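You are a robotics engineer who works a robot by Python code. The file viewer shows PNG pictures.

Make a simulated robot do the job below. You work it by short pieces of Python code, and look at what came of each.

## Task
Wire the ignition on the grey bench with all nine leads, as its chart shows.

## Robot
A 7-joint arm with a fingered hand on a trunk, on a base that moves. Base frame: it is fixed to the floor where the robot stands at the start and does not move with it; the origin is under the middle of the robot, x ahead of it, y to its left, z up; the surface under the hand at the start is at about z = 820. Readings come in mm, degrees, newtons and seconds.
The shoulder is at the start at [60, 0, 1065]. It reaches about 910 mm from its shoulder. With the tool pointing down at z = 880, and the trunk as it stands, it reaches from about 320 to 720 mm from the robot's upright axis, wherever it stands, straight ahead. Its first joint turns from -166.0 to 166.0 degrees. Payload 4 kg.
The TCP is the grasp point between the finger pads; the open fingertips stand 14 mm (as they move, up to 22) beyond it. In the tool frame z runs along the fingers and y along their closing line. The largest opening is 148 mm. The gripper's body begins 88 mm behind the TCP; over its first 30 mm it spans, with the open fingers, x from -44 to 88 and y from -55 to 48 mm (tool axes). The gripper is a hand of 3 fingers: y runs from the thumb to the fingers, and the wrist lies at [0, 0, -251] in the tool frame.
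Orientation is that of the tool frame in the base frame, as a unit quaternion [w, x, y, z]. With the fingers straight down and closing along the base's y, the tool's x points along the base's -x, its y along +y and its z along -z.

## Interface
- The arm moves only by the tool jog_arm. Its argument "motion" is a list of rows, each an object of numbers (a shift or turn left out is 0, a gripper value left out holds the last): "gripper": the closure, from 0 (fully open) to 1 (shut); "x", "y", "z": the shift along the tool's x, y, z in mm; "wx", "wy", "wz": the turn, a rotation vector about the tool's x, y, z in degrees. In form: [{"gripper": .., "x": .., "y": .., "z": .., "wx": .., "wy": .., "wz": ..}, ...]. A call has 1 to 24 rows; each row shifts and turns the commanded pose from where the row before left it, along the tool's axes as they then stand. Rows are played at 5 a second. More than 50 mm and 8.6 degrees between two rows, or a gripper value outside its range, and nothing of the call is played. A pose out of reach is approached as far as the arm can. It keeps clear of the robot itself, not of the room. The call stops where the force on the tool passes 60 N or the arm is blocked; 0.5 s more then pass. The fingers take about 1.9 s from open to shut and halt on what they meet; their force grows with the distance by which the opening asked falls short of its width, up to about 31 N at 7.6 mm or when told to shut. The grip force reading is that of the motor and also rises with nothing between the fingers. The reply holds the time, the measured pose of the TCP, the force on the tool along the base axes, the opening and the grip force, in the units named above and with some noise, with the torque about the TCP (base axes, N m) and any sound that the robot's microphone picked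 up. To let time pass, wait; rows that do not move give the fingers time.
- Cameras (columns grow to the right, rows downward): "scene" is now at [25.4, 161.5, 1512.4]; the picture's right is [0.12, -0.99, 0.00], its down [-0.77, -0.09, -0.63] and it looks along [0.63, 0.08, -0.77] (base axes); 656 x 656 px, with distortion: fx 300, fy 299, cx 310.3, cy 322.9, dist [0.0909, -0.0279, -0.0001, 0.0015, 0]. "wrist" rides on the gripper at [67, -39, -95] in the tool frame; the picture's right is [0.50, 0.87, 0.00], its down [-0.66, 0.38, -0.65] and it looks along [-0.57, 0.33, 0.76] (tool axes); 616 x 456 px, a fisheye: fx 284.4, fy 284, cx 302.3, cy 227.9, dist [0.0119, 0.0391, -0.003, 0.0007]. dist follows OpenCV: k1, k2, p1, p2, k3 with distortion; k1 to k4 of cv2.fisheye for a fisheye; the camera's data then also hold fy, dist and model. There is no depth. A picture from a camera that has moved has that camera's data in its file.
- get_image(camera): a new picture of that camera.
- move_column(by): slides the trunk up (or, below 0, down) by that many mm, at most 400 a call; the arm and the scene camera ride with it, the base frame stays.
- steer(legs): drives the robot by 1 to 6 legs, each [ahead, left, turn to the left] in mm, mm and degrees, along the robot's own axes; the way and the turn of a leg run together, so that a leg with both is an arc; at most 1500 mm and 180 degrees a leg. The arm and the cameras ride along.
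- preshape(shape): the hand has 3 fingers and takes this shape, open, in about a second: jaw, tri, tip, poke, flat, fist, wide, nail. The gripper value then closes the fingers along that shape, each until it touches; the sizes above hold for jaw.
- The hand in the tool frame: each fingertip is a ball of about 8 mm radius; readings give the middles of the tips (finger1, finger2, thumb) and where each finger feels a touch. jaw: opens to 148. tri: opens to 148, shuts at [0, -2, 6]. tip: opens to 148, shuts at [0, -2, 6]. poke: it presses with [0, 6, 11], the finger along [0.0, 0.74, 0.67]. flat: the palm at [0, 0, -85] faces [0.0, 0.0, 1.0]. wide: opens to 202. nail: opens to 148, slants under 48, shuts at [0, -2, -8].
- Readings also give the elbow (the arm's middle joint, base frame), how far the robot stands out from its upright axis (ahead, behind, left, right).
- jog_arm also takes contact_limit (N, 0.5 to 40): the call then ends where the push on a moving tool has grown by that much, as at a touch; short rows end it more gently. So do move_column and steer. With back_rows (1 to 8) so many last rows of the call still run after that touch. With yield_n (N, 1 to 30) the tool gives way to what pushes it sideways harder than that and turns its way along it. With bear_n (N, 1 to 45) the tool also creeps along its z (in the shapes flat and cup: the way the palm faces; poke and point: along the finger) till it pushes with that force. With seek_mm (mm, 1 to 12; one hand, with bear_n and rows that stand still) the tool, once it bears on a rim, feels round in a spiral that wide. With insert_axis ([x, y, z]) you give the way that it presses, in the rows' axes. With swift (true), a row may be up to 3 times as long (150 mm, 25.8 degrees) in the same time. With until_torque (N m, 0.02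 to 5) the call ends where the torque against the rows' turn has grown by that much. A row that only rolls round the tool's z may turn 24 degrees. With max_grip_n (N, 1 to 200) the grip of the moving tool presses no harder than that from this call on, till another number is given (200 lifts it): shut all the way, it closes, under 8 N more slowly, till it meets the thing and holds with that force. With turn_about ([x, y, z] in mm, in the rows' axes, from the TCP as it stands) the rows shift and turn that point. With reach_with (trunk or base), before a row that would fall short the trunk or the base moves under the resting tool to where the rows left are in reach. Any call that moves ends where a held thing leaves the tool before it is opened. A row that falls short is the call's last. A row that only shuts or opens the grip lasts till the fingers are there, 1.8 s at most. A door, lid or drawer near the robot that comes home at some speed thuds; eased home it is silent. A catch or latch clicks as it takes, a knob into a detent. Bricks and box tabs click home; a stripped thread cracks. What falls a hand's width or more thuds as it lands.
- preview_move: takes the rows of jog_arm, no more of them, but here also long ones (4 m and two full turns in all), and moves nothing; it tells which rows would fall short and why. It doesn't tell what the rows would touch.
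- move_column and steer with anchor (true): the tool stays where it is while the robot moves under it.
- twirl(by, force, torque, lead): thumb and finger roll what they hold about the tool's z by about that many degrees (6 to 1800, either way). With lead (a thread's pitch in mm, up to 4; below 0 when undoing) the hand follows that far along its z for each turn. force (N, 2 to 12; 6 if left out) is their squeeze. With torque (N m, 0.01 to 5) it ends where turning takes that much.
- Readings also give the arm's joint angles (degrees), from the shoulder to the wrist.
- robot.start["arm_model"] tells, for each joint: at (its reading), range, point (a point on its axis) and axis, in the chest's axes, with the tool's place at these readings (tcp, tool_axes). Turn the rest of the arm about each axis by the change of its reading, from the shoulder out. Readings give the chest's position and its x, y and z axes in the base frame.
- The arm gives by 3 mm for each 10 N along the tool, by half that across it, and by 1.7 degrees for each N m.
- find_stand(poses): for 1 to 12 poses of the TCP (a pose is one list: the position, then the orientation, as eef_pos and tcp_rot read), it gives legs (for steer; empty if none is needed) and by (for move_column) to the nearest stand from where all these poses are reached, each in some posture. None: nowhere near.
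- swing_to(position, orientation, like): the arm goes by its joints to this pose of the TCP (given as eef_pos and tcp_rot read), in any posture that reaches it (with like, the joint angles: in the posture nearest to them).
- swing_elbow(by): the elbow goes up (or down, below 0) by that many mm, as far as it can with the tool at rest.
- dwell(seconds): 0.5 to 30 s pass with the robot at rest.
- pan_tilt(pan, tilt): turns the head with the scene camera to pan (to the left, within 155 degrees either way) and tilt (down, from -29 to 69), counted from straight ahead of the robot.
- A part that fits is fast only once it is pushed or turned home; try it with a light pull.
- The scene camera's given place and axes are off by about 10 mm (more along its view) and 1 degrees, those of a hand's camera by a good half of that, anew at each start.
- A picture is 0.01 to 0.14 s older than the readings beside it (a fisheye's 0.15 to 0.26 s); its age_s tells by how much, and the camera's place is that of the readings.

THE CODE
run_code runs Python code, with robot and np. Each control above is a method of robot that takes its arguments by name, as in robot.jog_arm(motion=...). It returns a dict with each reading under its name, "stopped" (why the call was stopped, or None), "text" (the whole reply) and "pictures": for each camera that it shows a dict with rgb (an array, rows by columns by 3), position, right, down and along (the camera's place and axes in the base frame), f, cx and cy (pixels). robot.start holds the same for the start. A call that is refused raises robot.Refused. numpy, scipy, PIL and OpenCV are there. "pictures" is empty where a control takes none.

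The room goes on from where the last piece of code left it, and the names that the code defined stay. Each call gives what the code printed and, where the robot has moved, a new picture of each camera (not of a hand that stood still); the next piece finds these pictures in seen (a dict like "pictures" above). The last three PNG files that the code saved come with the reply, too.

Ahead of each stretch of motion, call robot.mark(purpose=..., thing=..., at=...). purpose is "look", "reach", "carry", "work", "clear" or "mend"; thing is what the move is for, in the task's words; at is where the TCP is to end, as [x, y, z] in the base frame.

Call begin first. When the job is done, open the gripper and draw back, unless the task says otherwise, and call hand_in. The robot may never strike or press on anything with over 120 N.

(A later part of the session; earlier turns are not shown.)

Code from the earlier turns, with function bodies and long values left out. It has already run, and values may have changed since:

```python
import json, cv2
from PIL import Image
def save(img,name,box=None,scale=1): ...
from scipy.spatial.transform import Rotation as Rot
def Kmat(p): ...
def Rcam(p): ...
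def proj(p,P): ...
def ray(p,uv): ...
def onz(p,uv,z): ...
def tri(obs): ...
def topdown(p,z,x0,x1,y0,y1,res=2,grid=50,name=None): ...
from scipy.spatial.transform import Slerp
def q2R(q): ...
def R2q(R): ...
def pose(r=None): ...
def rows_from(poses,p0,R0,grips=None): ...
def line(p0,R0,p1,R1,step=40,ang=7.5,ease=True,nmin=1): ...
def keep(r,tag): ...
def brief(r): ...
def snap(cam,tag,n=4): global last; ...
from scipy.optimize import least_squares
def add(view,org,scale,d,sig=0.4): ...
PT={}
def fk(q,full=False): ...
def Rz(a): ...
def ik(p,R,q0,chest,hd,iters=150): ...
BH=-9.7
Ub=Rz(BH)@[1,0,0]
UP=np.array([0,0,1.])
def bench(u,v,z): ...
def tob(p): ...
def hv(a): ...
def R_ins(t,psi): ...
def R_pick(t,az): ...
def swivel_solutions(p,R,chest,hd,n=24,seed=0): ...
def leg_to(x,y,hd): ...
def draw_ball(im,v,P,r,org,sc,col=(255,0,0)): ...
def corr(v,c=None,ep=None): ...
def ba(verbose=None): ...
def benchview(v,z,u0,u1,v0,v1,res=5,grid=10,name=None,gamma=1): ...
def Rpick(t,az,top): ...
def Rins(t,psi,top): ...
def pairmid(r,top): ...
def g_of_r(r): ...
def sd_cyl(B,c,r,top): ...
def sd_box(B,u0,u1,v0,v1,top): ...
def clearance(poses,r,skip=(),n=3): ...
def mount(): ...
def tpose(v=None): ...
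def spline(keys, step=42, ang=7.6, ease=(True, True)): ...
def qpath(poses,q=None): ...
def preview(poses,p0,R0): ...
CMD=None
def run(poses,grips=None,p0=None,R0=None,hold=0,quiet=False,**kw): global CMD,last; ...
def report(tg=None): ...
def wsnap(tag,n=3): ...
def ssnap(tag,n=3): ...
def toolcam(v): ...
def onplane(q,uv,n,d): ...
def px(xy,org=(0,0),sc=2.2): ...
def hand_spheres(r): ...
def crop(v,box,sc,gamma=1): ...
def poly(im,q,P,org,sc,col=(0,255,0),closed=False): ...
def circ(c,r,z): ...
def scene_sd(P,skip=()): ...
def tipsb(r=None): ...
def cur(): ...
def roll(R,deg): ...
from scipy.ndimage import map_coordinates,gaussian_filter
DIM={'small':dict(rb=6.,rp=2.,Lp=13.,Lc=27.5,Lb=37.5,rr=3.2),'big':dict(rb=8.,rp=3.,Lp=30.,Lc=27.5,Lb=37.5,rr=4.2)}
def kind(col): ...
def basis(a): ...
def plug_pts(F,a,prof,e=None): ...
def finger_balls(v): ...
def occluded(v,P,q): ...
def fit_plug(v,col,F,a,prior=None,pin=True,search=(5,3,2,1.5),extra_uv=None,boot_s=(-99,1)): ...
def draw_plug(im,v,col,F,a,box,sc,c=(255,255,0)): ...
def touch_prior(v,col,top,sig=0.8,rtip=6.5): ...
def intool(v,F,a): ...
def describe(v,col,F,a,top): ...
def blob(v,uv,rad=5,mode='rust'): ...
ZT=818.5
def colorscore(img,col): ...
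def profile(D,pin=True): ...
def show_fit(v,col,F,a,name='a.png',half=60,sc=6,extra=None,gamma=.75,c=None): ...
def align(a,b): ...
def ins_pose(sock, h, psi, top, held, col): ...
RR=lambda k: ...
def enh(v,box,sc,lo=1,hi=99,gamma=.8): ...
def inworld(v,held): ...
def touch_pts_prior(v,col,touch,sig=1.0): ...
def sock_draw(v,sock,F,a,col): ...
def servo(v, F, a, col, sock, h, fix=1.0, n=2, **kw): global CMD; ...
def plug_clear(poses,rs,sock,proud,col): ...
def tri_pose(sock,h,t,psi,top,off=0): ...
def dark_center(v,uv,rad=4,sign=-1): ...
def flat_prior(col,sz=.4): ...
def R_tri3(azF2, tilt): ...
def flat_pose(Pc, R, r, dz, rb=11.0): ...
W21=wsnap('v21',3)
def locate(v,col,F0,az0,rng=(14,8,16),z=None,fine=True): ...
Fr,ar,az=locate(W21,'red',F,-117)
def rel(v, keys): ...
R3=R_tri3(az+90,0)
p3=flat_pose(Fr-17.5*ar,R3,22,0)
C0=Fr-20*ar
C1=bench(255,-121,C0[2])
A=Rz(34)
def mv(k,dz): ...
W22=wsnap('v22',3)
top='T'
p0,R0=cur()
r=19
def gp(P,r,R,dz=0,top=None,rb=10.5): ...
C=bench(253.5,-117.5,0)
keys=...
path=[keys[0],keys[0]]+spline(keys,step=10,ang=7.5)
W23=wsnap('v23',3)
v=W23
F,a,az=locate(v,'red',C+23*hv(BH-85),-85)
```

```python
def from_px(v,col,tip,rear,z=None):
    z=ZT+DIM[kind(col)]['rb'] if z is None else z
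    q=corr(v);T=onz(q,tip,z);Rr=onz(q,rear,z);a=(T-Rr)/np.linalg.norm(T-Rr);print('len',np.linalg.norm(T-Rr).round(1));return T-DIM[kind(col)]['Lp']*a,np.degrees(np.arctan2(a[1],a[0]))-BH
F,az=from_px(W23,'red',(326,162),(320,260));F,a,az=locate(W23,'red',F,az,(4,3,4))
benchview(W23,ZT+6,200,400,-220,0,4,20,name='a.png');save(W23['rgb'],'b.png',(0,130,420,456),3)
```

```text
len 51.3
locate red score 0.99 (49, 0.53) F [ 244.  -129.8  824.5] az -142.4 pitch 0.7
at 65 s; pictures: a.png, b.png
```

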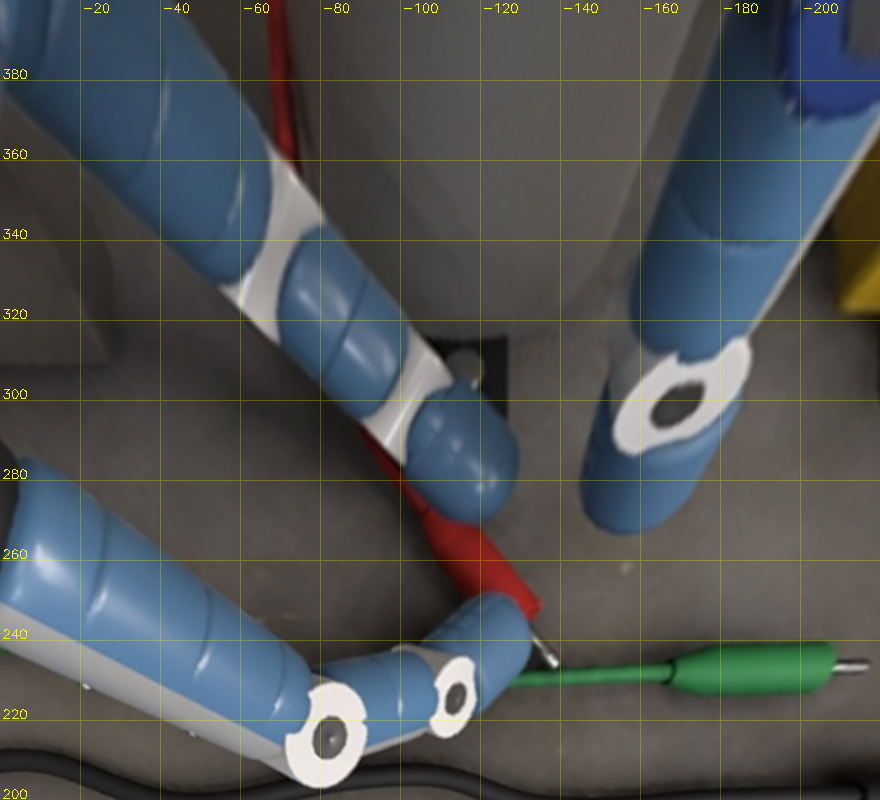

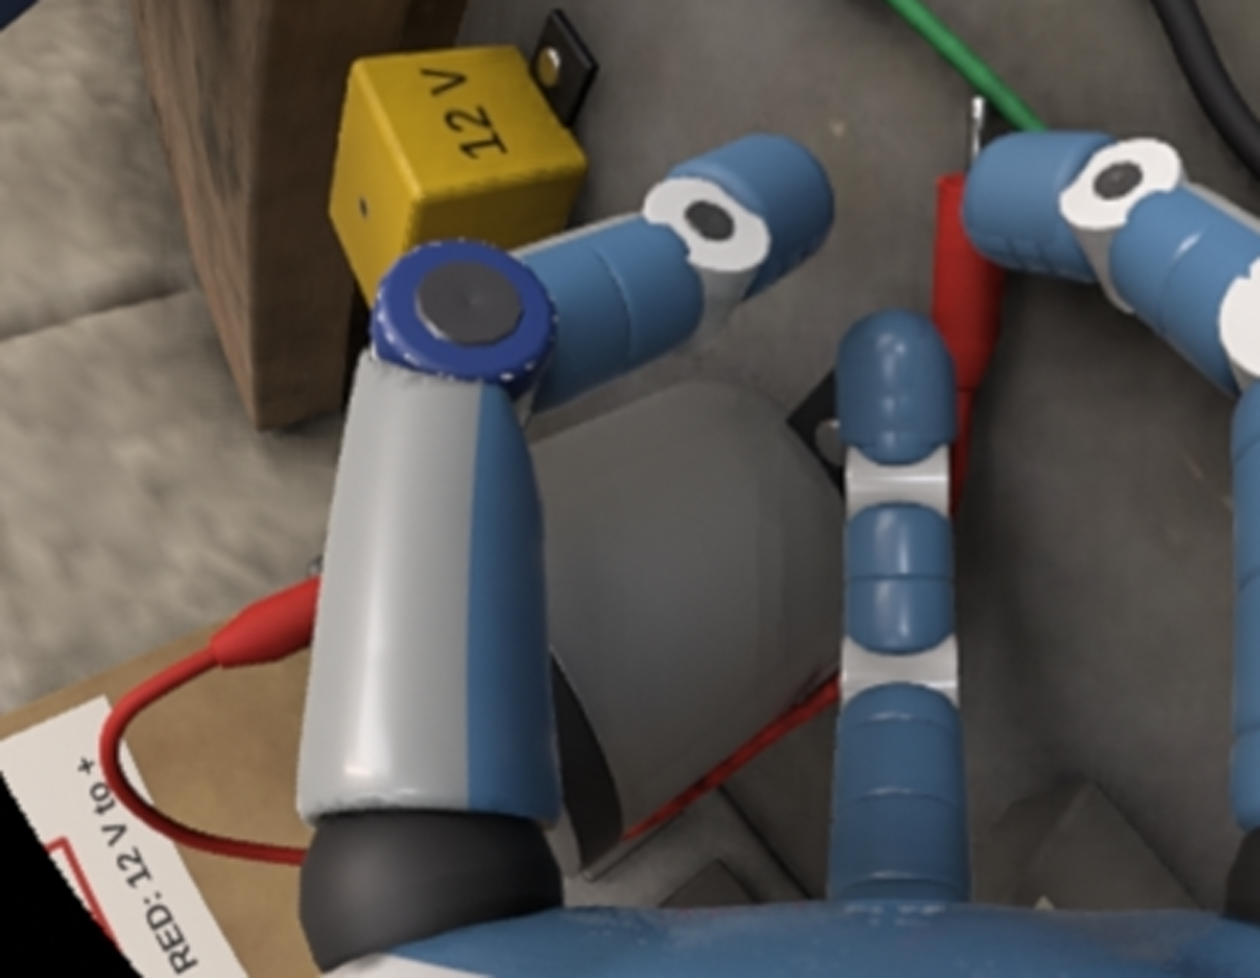

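```python
v=W23;Fr,ar=F.copy(),a.copy();p0,R0=v['tcp'],v['R']
Rg=Rpick(44,BH-107,top);C=Fr-14.5*ar;r=22
path=[(p0+[0,0,3],R0)]+spline([(p0+[0,0,5],R0),(gp(C,r,Rg,6),Rg),(gp(C,r,Rg,1.5),Rg)],step=6,ang=7)
print(len(path),clearance(path,r,skip=('table',)))
robot.mark(purpose='mend',thing='red lead, right plug',at=list(path[-1][0]+42*ar))
run(path,[g_of_r(r)]*len(path),p0,R0);print(tipsb())
W24=wsnap('v24',3);v=W24
F,a,az=locate(v,'red',Fr,-142);show_fit(v,'red',F,a,half=90,sc=5);describe(v,'red',F,a,top)
```

```text
6 [('coilb', (-4.1, 5, 20)), ('ptsb', (21.0, 5, 24)), ('twcoil', (27.9, 5, 20))]
t 66.7 stop None p [625.3  44.  841. ] F [-0.6, 0.9, -0.2] M [-0.01, -0.02, -0.01] w 27.8 ff 0.1 tips [[18.9, 10.7, 6.1], [-18.9, 11.1, 6.1], [0.0, -21.9, 6.2]] q [-22, 52, -26, 96, -25, 55, -53] {'touch': [None, [-54.6, 24.2, -38.7], None]}
   err [ 0.  -1.  -1.4] [0.1  0.21 0.07]
[array([ 237.5, -116.7,  829.3]), array([ 273.7, -127.4,  828.8]), array([ 248.8, -144.7,  851.8])]
locate red score 0.99 (47, 0.66) F [ 244.1 -131.   824.4] az -140.3 pitch -3.5
box (np.int64(235), np.int64(125), np.int64(415), np.int64(305)) sc 5
F_tool [ 8.4  5.6 17.7] t 48.3 skew -33.3 marks [4.3, 25.3, -3.5] dist [15.9, 16.4, 30.8]
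at 67 s; pictures: scene, wrist, a.png
```

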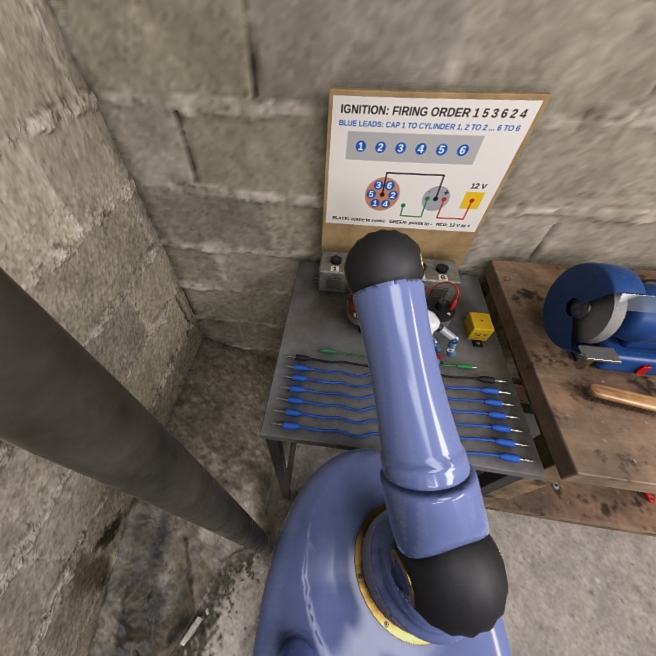

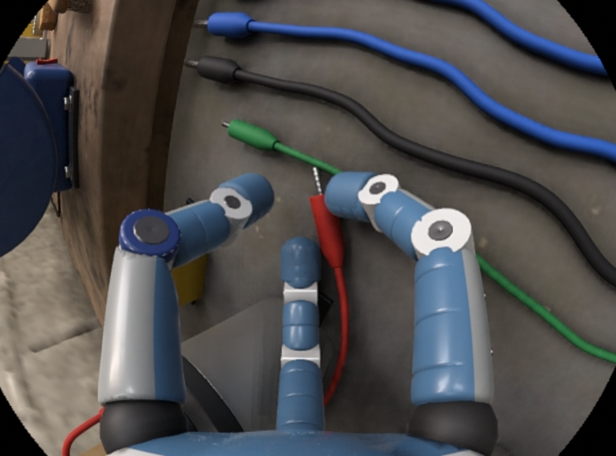

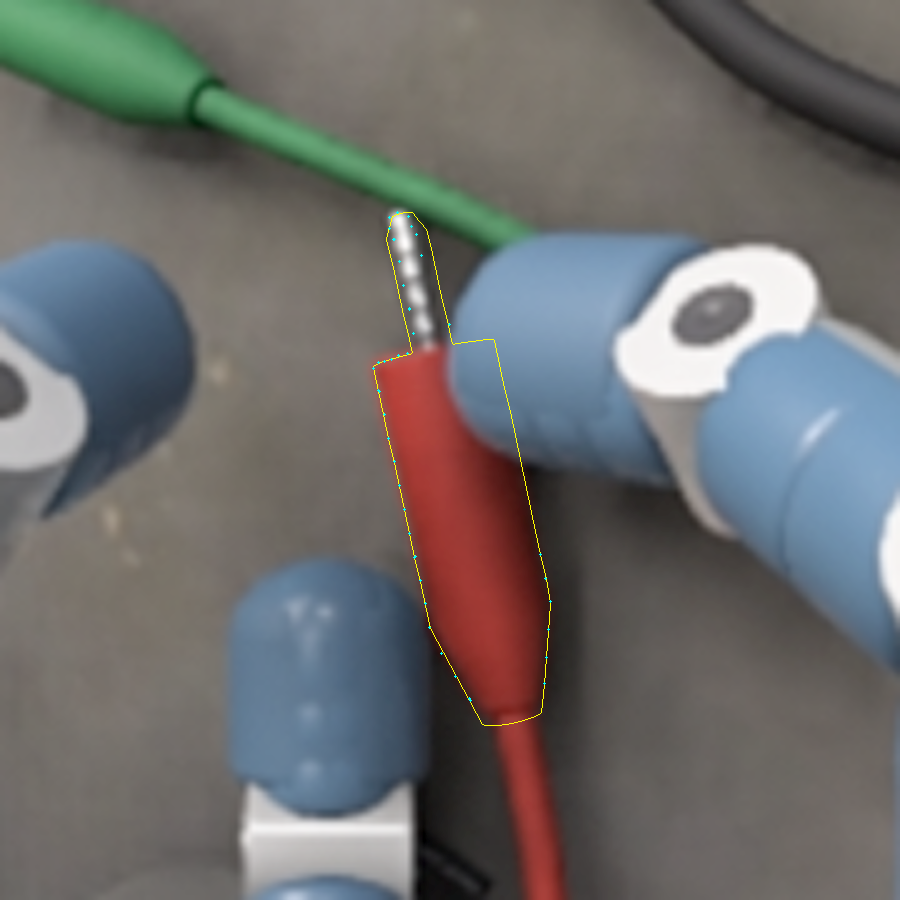

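```python
p0,R0=CMD
run([(p0-[0,0,.7]-1*Ub,R0),(p0-[0,0,1.6]-1*Ub,R0)],[g_of_r(18.5),g_of_r(13.5)],hold=2,max_grip_n=6);print(tipsb())
W25=wsnap('v25',2)
p0,R0=CMD
path=spline([(p0,R0),(p0+4*ar+[0,0,6],R0),(p0+30*ar+[0,0,9],R0),(p0+44*ar+[0,0,7],R0)],step=12)
run(path);print(tipsb())
W26=wsnap('v26',3);v=W26
F,a,info=fit_plug(v,'red',*inworld(v,intool(W24,F,a)),touch_prior(v,'red',top),search=(7,5,3,2,1.5));print(info,tob(F),np.degrees(np.arctan2(a[1],a[0]))-BH);describe(v,'red',F,a,top)
Image.fromarray(np.hstack([crop(W25,(230,130,400,300),4,.75),cv2.resize(show_fit(v,'red',F,a,name=None,half=85,sc=4),(680,680))])).save('a.png')
```

```text
t 68.5 stop None p [624.1  45.4 839.5] F [0.3, 0.6, 0.5] M [-0.02, -0.02, 0.0] w 13.9 ff 6.3 tips [[10.7, 3.8, 3.7], [-9.6, 4.4, 4.2], [-0.3, -8.0, 2.7]] q [-23, 52, -26, 96, -25, 55, -52] {'mean force': [0.18, 0.02, -0.43], 'touch': [[5.6, 5.3, 8.8], [-4.5, 6.1, 5.0], None]}
   err [-0.2  0.3 -1.4] [0.06 0.19 0.14]
[array([ 242.9, -121.1,  834.2]), array([ 262.4, -126.9,  833.4]), array([ 251.2, -131.7,  843.1])]
t 70.0 stop None p [587.5  27.3 849. ] F [0.4, 0.1, -0.7] M [-0.02, 0.03, 0.0] w 11.1 ff 0.0 tips [[11.2, 6.8, 6.0], [-12.2, 6.6, 5.7], [0.2, -14.4, 5.7]] q [-23, 47, -29, 105, -28, 49, -52] {}
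   err [2.1 2.8 0.6] [0.12 0.11 0.1 ]
[array([ 209.6, -144.3,  840. ]), array([ 232. , -151.1,  840.3]), array([ 215.8, -161.9,  854.9])]
(12, 0.3) [ 210.6  -155.07  829.95] -141.25749694266594
F_tool [ 7.1  6.6 20.1] t 52.1 skew -34.1 marks [7.0, 20.2, 2.6] dist [12.9, 13.1, 26.2]
box (np.int64(239), np.int64(129), np.int64(409), np.int64(299)) sc 4
at 70 s; pictures: scene, wrist, a.png
```

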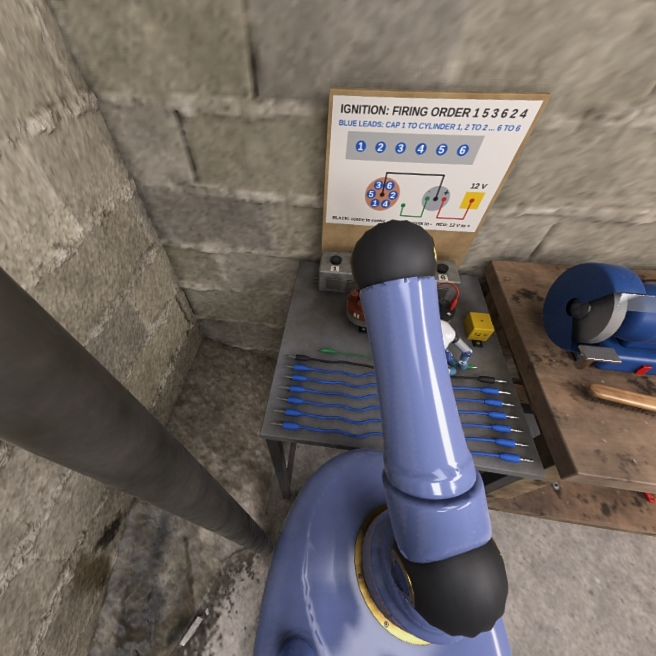

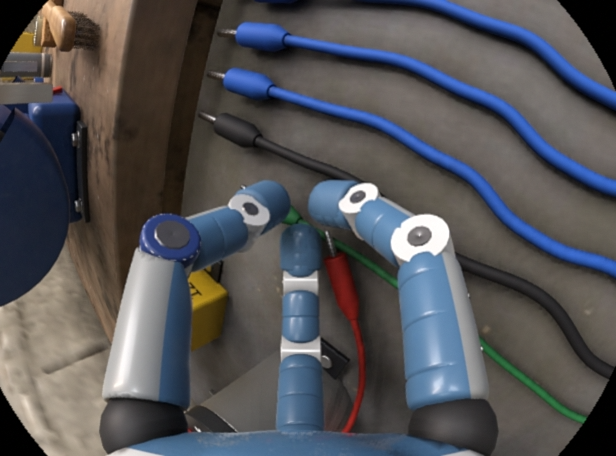

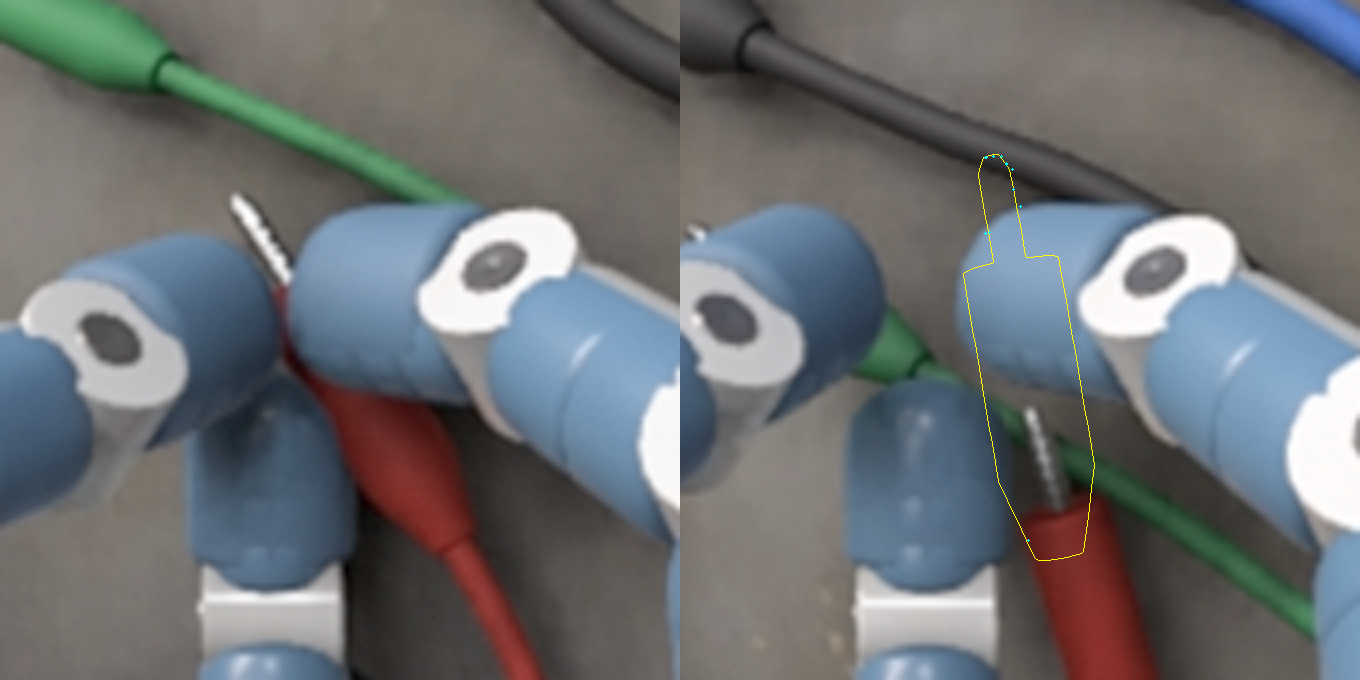

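```python
F,az=from_px(W26,'red',(326.5,231),(355,320));Fr,ar,az=locate(W26,'red',F,az,(4,3,4))
for t in (36,44,52):
    print(t,[(azh,clearance([(gp(Fr-21*ar,19,Rpick(t,BH+azh,top),-1),Rpick(t,BH+azh,top))],19,skip=('table',),n=1)[0]) for azh in (-105,-112,-118,-125)])
```

```text
len 51.9
locate red score 0.96 (44, 0.32) F [ 239.  -138.2  824.5] az -136.4 pitch -0.3
36 [(-105, ('coilb', (-2.4, 0, 20))), (-112, ('coilb', (-7.8, 0, 20))), (-118, ('coilb', (-11.4, 0, 20))), (-125, ('coilb', (-14.0, 0, 20)))]
44 [(-105, ('coilb', (-1.6, 0, 20))), (-112, ('coilb', (-7.9, 0, 20))), (-118, ('coilb', (-12.4, 0, 20))), (-125, ('coilb', (-16.0, 0, 20)))]
52 [(-105, ('coilb', (-0.8, 0, 20))), (-112, ('coilb', (-7.8, 0, 20))), (-118, ('coilb', (-12.9, 0, 20))), (-125, ('coilb', (-17.4, 0, 20)))]
at 70 s; pictures: none, as the robot has not moved
```

```python
v=W26;p0,R0=v['tcp'],v['R']
Rg=Rpick(44,BH-107,top);C=Fr-20.5*ar;r=20.5
path=spline([(p0,R0),(gp(C+14*ar,r,Rg,11),Rg),(gp(C+2*ar,r,Rg,8),Rg),(gp(C,r,Rg,2),Rg)],step=11,ang=7)
robot.mark(purpose='reach',thing='red lead, right plug',at=list(gp(C,r,Rg,-4)))
run(path,[g_of_r(r)]*len(path),p0,R0,quiet=True)
p0,R0=CMD
run([(p0-[0,0,1.5*(i+1)],R0) for i in range(6)],contact_limit=3.5);print(tipsb())
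W27=wsnap('v27',3);v=W27
F,a,az=locate(v,'red',Fr,-136,(6,5,8));show_fit(v,'red',F,a,half=80,sc=4);describe(v,'red',F,a,top)
```

```text
t 72.7 stop stopped in row 3: the force on the tool changed by as much as was asked; the commanded pose now lies on the row's line, as far along as the tool got p [621.3  40.2 840.7] F [0.3, 1.2, 3.8] M [0.04, 0.08, -0.05] w 25.3 ff 0.1 tips [[18.0, 9.8, 4.6], [-18.3, 10.1, 5.9], [0.7, -20.7, 5.4]] q [-22, 51, -26, 96, -26, 54, -52] {'stopped in row 3': "the force on the tool changed by as much as was asked; the commanded pose now lies on the row's line, as far along as the tool got"}
   err [-2.  -2.5  7.2] [0.13 0.26 0.03]
[array([ 235.2, -121. ,  830.6]), array([ 269.7, -132.3,  829.3]), array([ 245.3, -147.6,  851.2])]
locate red score 0.96 (49, 0.7) F [ 238.1 -140.9  824.4] az -134.4 pitch -2.9
box (np.int64(240), np.int64(124), np.int64(400), np.int64(284)) sc 4
F_tool [ 9.4  1.  21.7] t 47.5 skew -27.3 marks [12.5, 28.5, 1.6] dist [17.0, 16.9, 28.5]
at 73 s; pictures: scene, wrist, a.png
```

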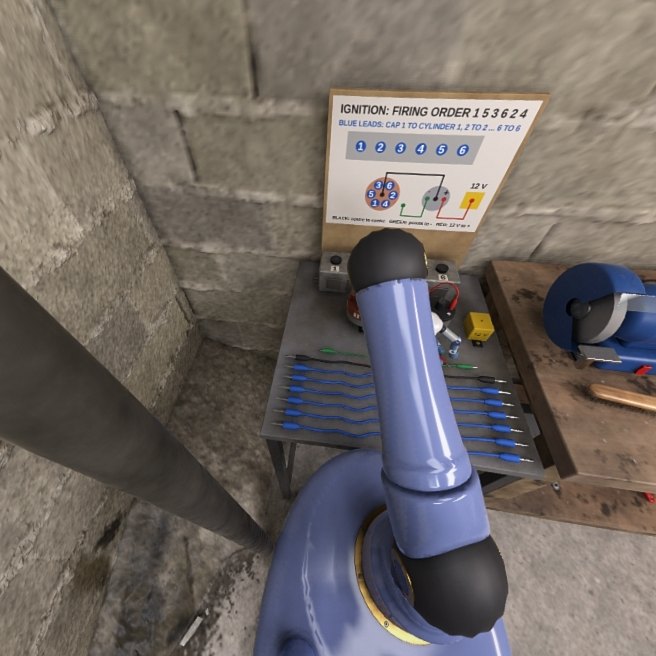

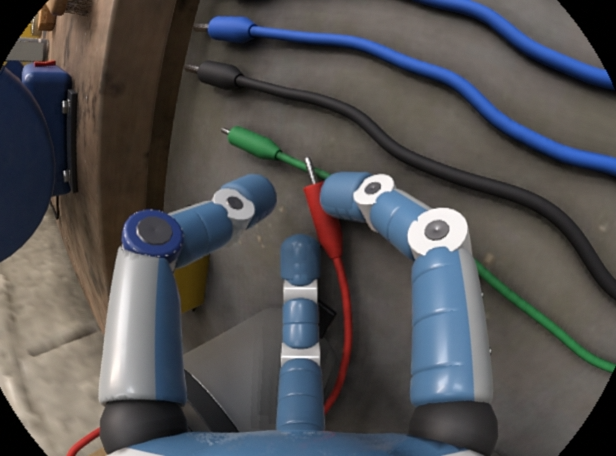

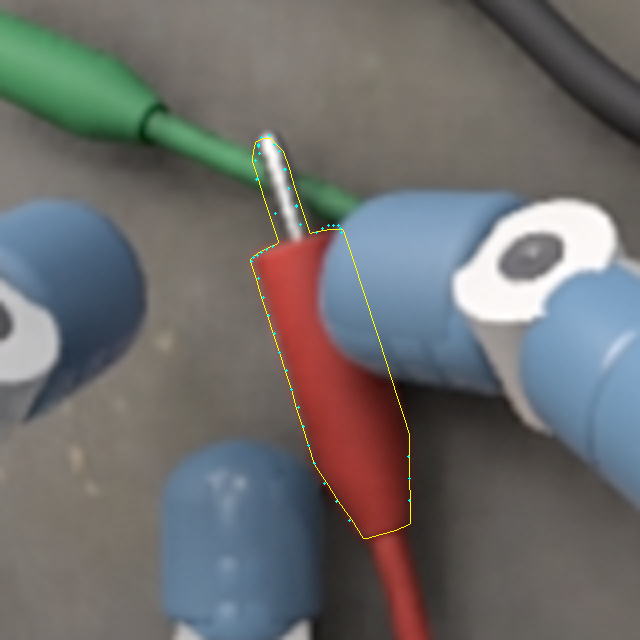

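```python
p0,R0=cur()
run([(p0-[0,0,2.2],R0),(p0-[0,0,4],R0),(p0-[0,0,5.5],R0)],[g_of_r(17.5),g_of_r(15),g_of_r(13)],p0,R0,hold=3,max_grip_n=6);print(tipsb())
W28=wsnap('v28',2)
p0,R0=CMD
robot.mark(purpose='carry',thing='red lead, right plug',at=list(PT['v12']+[0,0,25]))
run([(p0+[0,0,z]-Ub*z*.15,R0) for z in (4,9,15)]);print(tipsb())
W29=wsnap('v29',3);v=W29
Image.fromarray(np.hstack([crop(W28,(230,130,400,300),4,.75),crop(W29,(230,130,400,300),4,.75)])).save('a.png')
```

```text
t 74.2 stop None p [619.7  39.5 835.4] F [0.0, 0.7, 2.2] M [0.04, 0.02, 0.01] w 19.1 ff 4.7 tips [[13.2, 4.3, 3.9], [-12.8, 5.6, 3.9], [-0.5, -11.8, 2.4]] q [-22, 52, -26, 97, -26, 54, -52] {'mean force': [0.21, 1.01, 2.21], 'touch': [[6.4, 3.9, 8.6], [-6.6, 7.8, 4.6], None]}
   err [-1.4 -0.6 -0.1] [-0.04 -0.16  0.  ]
[array([ 237.3, -126.8,  829.7]), array([ 262.4, -133.5,  828.6]), array([ 247.4, -140.9,  841.8])]
t 75.5 stop None p [618.6  40.3 851.5] F [-0.9, 0.5, 0.6] M [-0.01, 0.01, 0.0] w 13.8 ff 5.8 tips [[11.9, 3.9, 3.7], [-11.9, 4.9, 4.3], [-0.2, -9.7, 2.6]] q [-22, 50, -26, 97, -26, 55, -53] {'touch': [[5.4, 3.6, 7.0], [-6.2, 7.6, 5.8], None]}
   err [-0.3 -0.2  1.1] [-0.12 -0.21  0.1 ]
[array([ 237.3, -126.6,  846.2]), array([ 260.1, -133.2,  845. ]), array([ 246.2, -138.8,  856.4])]
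at 75 s; pictures: scene, wrist, a.png
```

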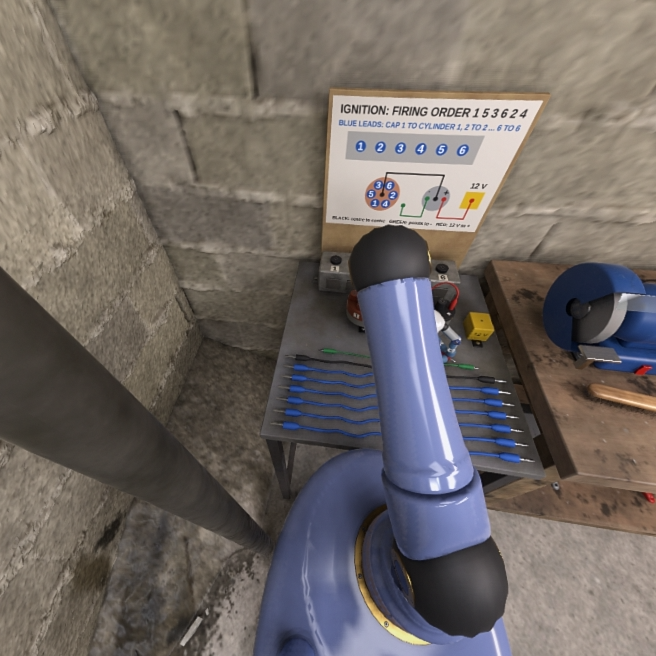

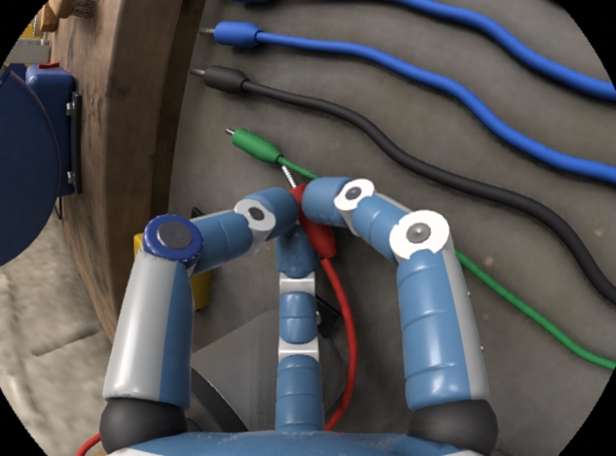

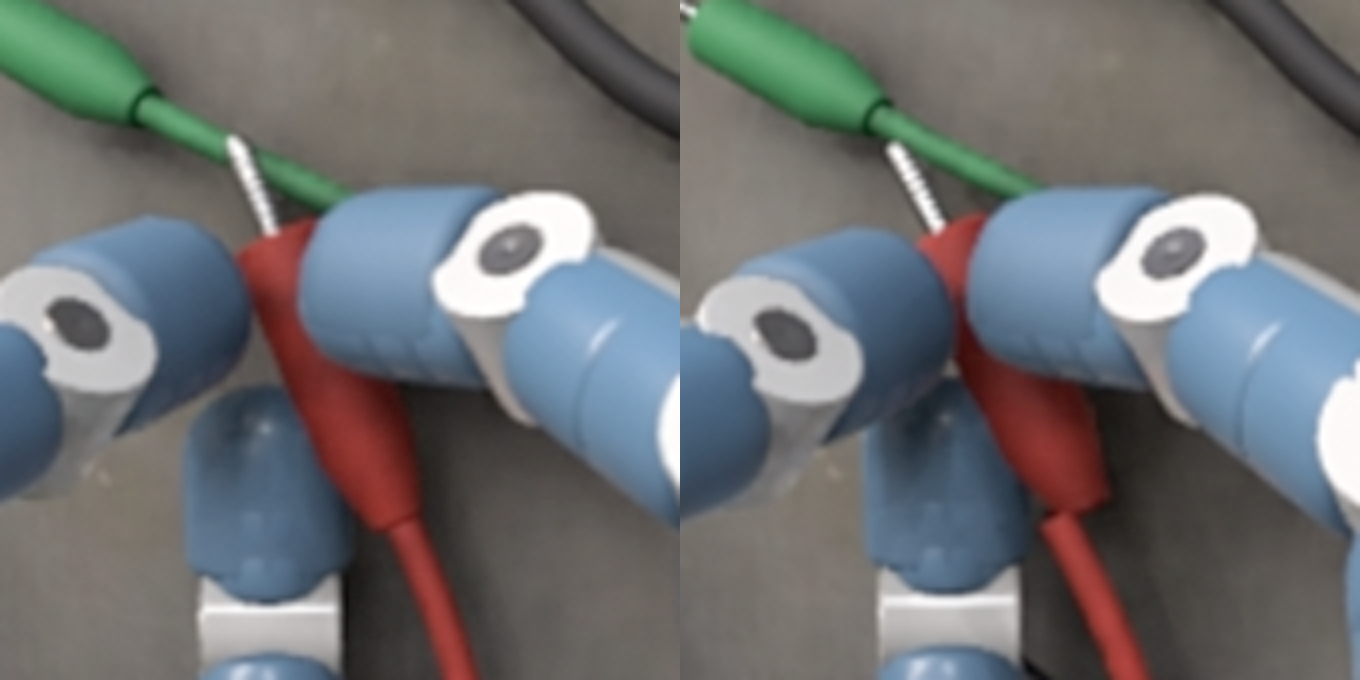

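```python
v=W29=wsnap('v29',4)
F0,a0=inworld(v,intool(W27,F,a))
def fit_held(v,col,F0,a0,top,tip=None,rear=None,**kw):
    D=DIM[kind(col)];ex=[]
    if tip is not None: ex.append((D['Lp'],np.array(tip,float)))
    if rear is not None: ex.append((-D['Lb'],np.array(rear,float)))
    pr=touch_prior(v,col,top,sig=1.0)
    if ex:
        q=corr(v);e=basis(a0)
        def f(x):
            a_=a0+x[3]*e[0]+x[4]*e[1];a_=a_/np.linalg.norm(a_);F_=F0+x[:3]
            return np.concatenate([(proj(q,F_+s_*a_)-uv)/.5 for s_,uv in ex]+[pr(F_,a_),x[:3]/10,x[3:]/.3])
        x=least_squares(f,np.zeros(5)).x;F0=F0+x[:3];a0=a0+x[3]*e[0]+x[4]*e[1];a0/=np.linalg.norm(a0);kw.setdefault('search',(2,1.5))
    F,a,info=fit_plug(v,col,F0,a0,pr,extra_uv=ex,**kw);print(info,end=' ');describe(v,col,F,a,top);return F,a
F,a=fit_held(v,'red',F0,a0,top,tip=px((892-680,143),(230,130),4),rear=px((1078-680,503),(230,130),4));show_fit(v,'red',F,a,half=70,sc=5);HELD=intool(v,F,a)
ba(['v12','coil','pts','plus','minus'])
sock=PT['v12'];p0,R0=CMD
for PSI in (180,200,220):
    ph,Rh=ins_pose(sock,12,PSI,top,HELD,'red');print(PSI,np.degrees(Rot.from_matrix(R0.T@Rh).magnitude()),clearance([ins_pose(sock,-10,PSI,top,HELD,'red')],12),qpath(line(p0,R0,ph,Rh))[-1].round())
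```

```text
(37, 0.76) F_tool [ 4.2 -6.4 18.9] t 48.3 skew -13.0 marks [16.0, 21.6, 10.7] dist [11.9, 11.6, 13.5]
box (np.int64(234), np.int64(137), np.int64(374), np.int64(277)) sc 5
cal {'wrist': array([ 0.45, -2.27, -3.43, -0.05, -0.21,  0.3 ]), 'scene': array([10.58,  8.07,  8.24, -0.29,  0.49, -0.53])} sd [0.58 0.66 1.03 0.14 0.11 0.11] rms 0.59 EP {0: array([-2.19,  2.85,  1.28, -0.01, -0.11,  0.01])}
dv [('v11', [0.33, 0.07, 0.22, -0.01, 0.02, -0.0]), ('v13', [-0.1, -0.17, 0.24, 0.0, -0.0, -0.01]), ('v18', [-0.19, -0.48, 0.11, 0.03, -0.02, -0.01])]
coil [726.3  37.7 930.3] b [ 355.2 -114.7] sd [0.9 0.6 1.1] [1.3, 1.2, 0.4, 1.3]
minus [731.   65.3 904.8] b [355.2 -86.7] sd [1.  0.6 1.2] [1.1, 0.6, 0.3, 0.7]
plus [722.1   9.8 904.5] b [ 355.7 -142.9] sd [0.8 0.6 0.8] [1.3, 1.3, 0.2, 0.3]
pts [713.8 144.3 869.9] b [324.9 -11.7] sd [0.8 0.6 1. ] [1.3, 0.8, 0.8, 0.4, 0.4, 1.1]
v12 [706.2 -81.1 870. ] b [ 355.4 -235.2] sd [1.  0.8 1.2] [1.3, 0.4, 0.6, 0.3, 0.8]
180 101.87997143662963 [('v12b', (2.7, 0, 0)), ('plplus', (26.0, 0, 12)), ('coilb', (27.0, 0, 12))] [ 51.  34.  28. 113.  19.  -6. -58.   0.]
200 93.47205050465152 [('v12b', (2.7, 0, 0)), ('grinder', (29.9, 0, 29)), ('coilb', (39.1, 0, 12))] [  66.   41.   39.  106.   36.   10. -100.    0.]
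220 87.93019183354201 [('grinder', (-30.0, 0, 29)), ('v12b', (2.7, 0, 0)), ('table', (54.2, 0, 0))] [  60.   44.   28.   94.   38.   34. -117.    0.]
at 75 s; pictures: a.png
```

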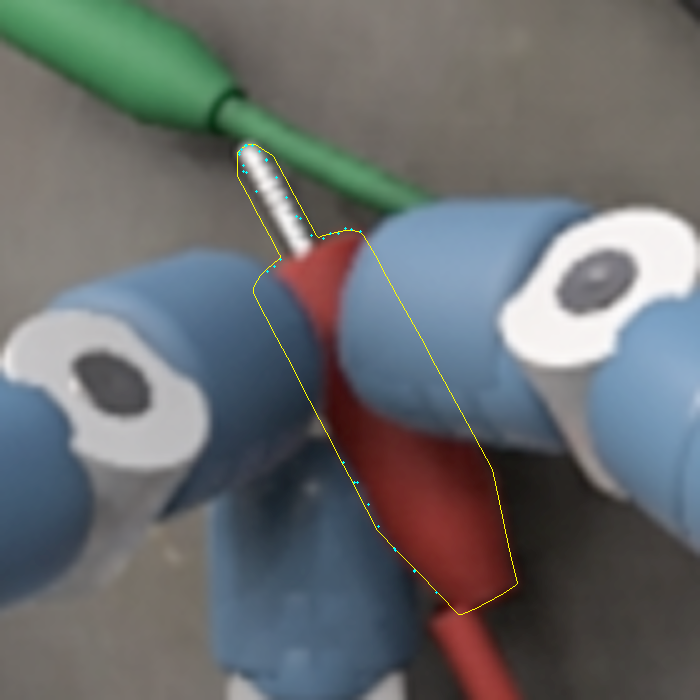

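```python
for PSI in (150,165,172):
    ph,Rh=ins_pose(sock,12,PSI,top,HELD,'red');print(PSI,np.degrees(Rot.from_matrix(R0.T@Rh).magnitude()),clearance([ins_pose(sock,-10,PSI,top,HELD,'red')],12),qpath(line(p0,R0,ph,Rh))[-1].round())
path=[(p0+[0,0,5*(i+1)]-Ub*(i+1)*1.2,R0) for i in range(7)]
run(path,contact_limit=3.0)
W30=wsnap('v30',2);save(W30['rgb'],'a.png',(150,130,450,456),3)
```

```text
150 118.39502881982631 [('coilb', (1.1, 0, 30)), ('v12b', (2.7, 0, 0)), ('plplus', (14.5, 0, 14))] [-14.  38. -38. 111.  13.  -0.   2.   0.]
165 109.65568573949145 [('v12b', (2.7, 0, 0)), ('plplus', (18.5, 0, 12)), ('coilb', (23.0, 0, 12))] [ 16.  30.  -7. 114.  13.  -7. -25.   0.]
172 105.89187834723863 [('v12b', (2.7, 0, 0)), ('plplus', (21.1, 0, 12)), ('coilb', (24.3, 0, 12))] [ 34.  30.  11. 114.  15.  -8. -39.   0.]
t 77.4 stop None p [610.1  43.1 886.5] F [-0.5, 0.5, -0.5] M [-0.05, 0.05, -0.02] w 13.8 ff 6.5 tips [[11.9, 3.9, 3.7], [-11.9, 4.9, 4.3], [-0.2, -9.7, 2.6]] q [-23, 44, -27, 100, -27, 57, -54] {'touch': [[5.3, 4.0, 6.9], [-6.1, 6.8, 4.3], None]}
   err [-0.5  1.3  1. ] [-0.06 -0.18  0.13]
at 77 s; pictures: scene, wrist, a.png
```

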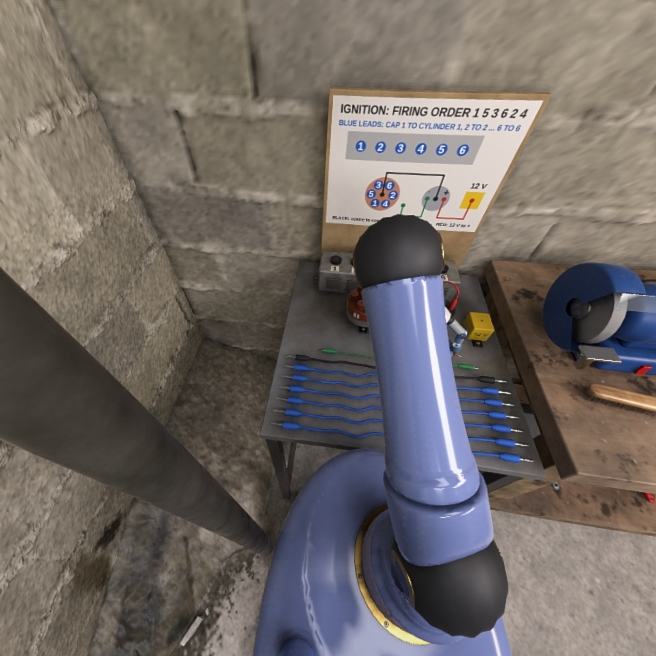

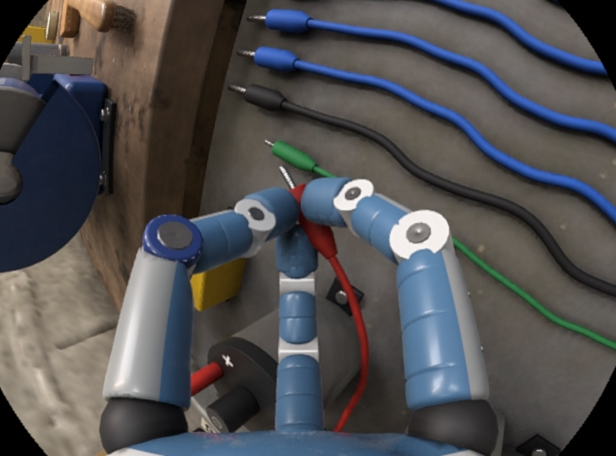

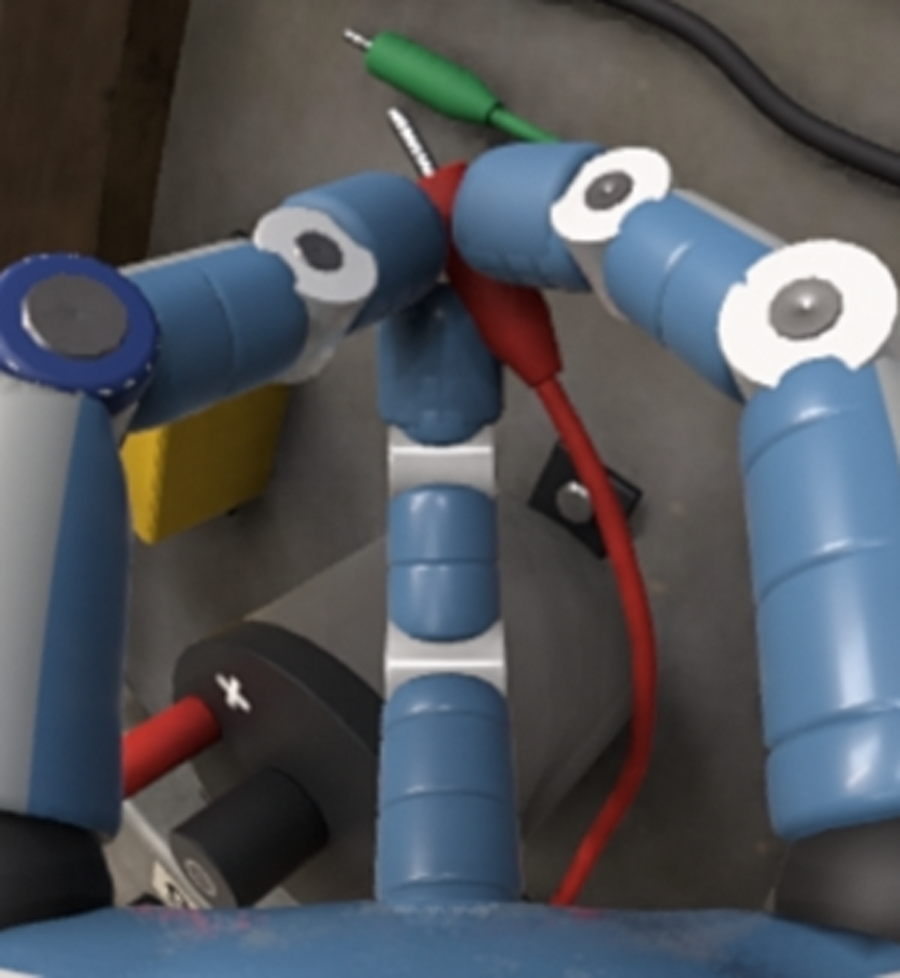

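```python
p0,R0=CMD;PSI=166
ph,Rh=ins_pose(sock,12,PSI,top,HELD,'red');sl=Slerp([0,1],Rot.from_matrix([R0,Rh]))
path=spline([(p0,R0),(bench(222,-165,970),RR(.2)),(bench(240,-235,1030),RR(.55)),(bench(315,-250,985),RR(.9)),(ph,Rh)],step=34,ang=7.5)
print(len(path),clearance(path,12));print(qpath(path)[::3].round())
run(path)
def look_sock(tag,col,sock,n=4,tip=None,rear=None,half=55,sc=8):
    v=wsnap(tag,n);F,a=inworld(v,HELD);c=((proj(corr(v),F)+proj(corr(v),sock))/2).astype(int);box=(c[0]-half,c[1]-half,c[0]+half,c[1]+half)
    im=crop(v,box,sc,.65);draw_plug(im,v,col,F,a,box,sc);sock_draw(v,sock,F,a,col)(im,np.array(box),sc);Image.fromarray(im).save('a.png');print('box',box,'sc',sc);return v
W31=look_sock('v31','red',sock)
```

```text
17 [('coilb', (14.6, 0, 20)), ('plplus', (21.4, 16, 12)), ('v12b', (24.7, 16, 0))]
[[-23.  41. -28. 101. -27.  57. -54.   0.]
 [-20.  25. -33. 107. -23.  53. -50.   0.]
 [-12.  18. -35. 105. -15.  48. -49.   0.]
 [ -6.  15. -35. 108.  -3.  36. -47.   0.]
 [  2.  19. -29. 110.  16.  20. -46.   0.]
 [ 22.  28.  -2. 114.  33.  -5. -50.   0.]]
t 81.4 stop None p [697.3 -79.3 915. ] F [0.1, 0.1, 0.1] M [0.02, 0.02, 0.01] w 13.7 ff 5.9 tips [[11.5, 2.9, 3.5], [-10.6, 3.7, 4.0], [-0.2, -9.7, 2.6]] q [25, 30, 2, 115, 29, -10, -45] {'touch': [[5.1, 4.1, 7.5], [-4.6, 6.6, 5.1], None]}
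   err [-1.7 -1.4  0.1] [-0.39 -0.21 -0.04]
box (np.int64(230), np.int64(112), np.int64(340), np.int64(222)) sc 8
at 81 s; pictures: scene, wrist, a.png
```

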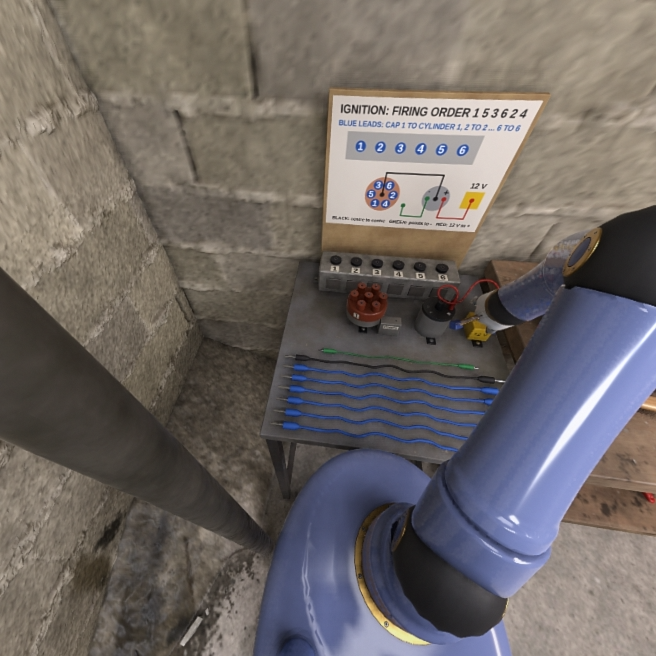

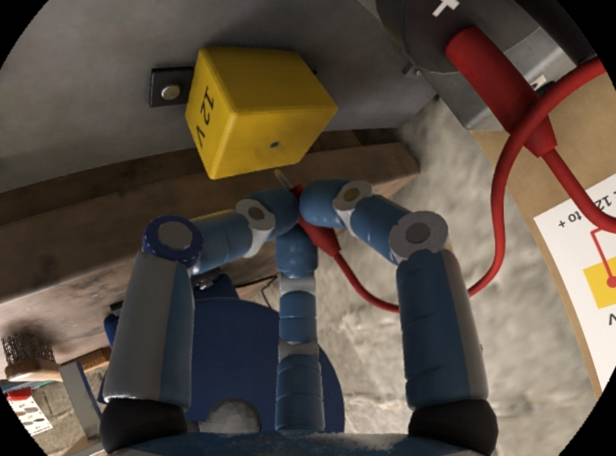

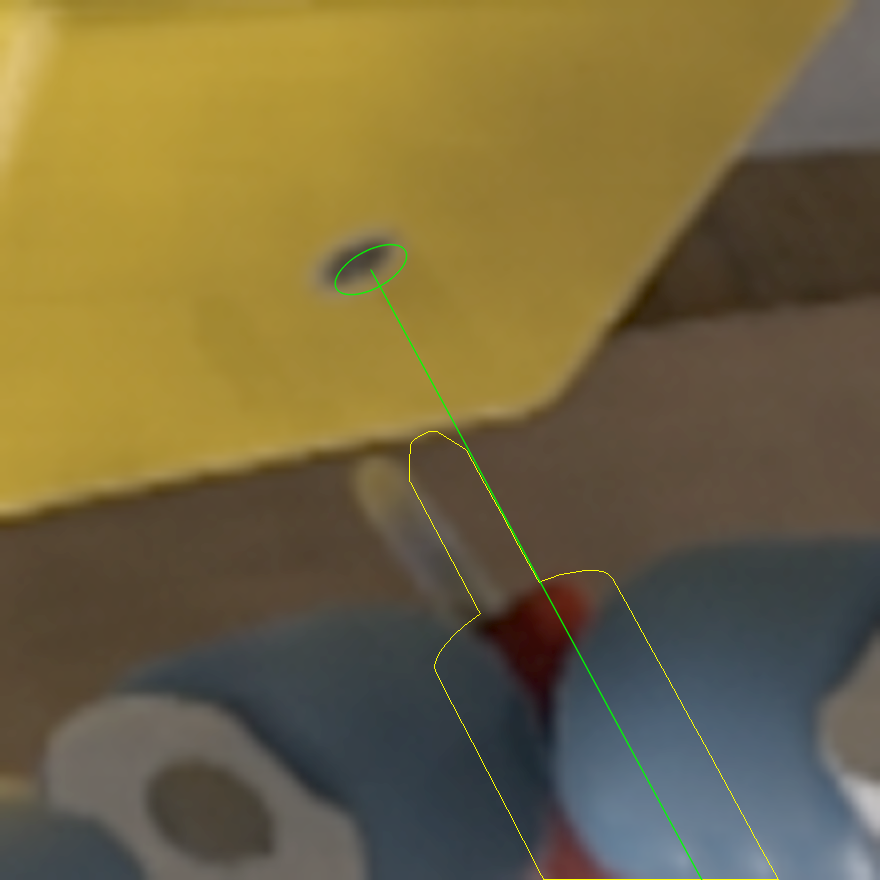

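```python
v=W31;F,a=fit_held(v,'red',*inworld(v,HELD),top,tip=px((368,458),(230,112),8),rear=(335,252.5));HELD=intool(v,F,a)
uv=px((358,264),(230,112),8);add(v,(0,0),1,{'v12':uv},0.4);sk=onz(corr(v),uv,sock[2]);print('tip-sock',F+14*a-sk,a,sk-sock)
im1=show_fit(v,'red',F,a,name=None,half=55,sc=6,gamma=.6)
servo(v,F,a,'red',sk,3.5,n=3)
W32=look_sock('v32','red',sock,half=45,sc=8)
Image.fromarray(im1).save('b.png')
```

```text
(31, 0.67) F_tool [ 3.4 -7.8 17.9] t 38.1 skew -10.9 marks [15.4, 19.9, 8.4] dist [12.2, 11.1, 13.4]
tip-sock [-4.76 -2.15 12.41] [-0.17  0.03 -0.99] [-1.15  0.97  0.  ]
box (np.int64(248), np.int64(152), np.int64(358), np.int64(262)) sc 6
t 82.4 stop None p [698.5 -75.2 905.6] F [0.0, 0.4, -0.1] M [0.02, -0.07, 0.01] w 13.7 ff 6.4 tips [[11.5, 2.9, 3.5], [-10.6, 3.7, 4.0], [-0.2, -9.7, 2.6]] q [43, 34, 22, 121, 15, -27, -37] {'touch': [[4.9, 3.9, 7.2], [-4.7, 6.0, 5.4], None]}
   err [1.8 0.9 0.6] [ 0.39 -0.05  0.07]
box (np.int64(235), np.int64(133), np.int64(325), np.int64(223)) sc 8
at 82 s; pictures: scene, wrist, a.png, b.png
```

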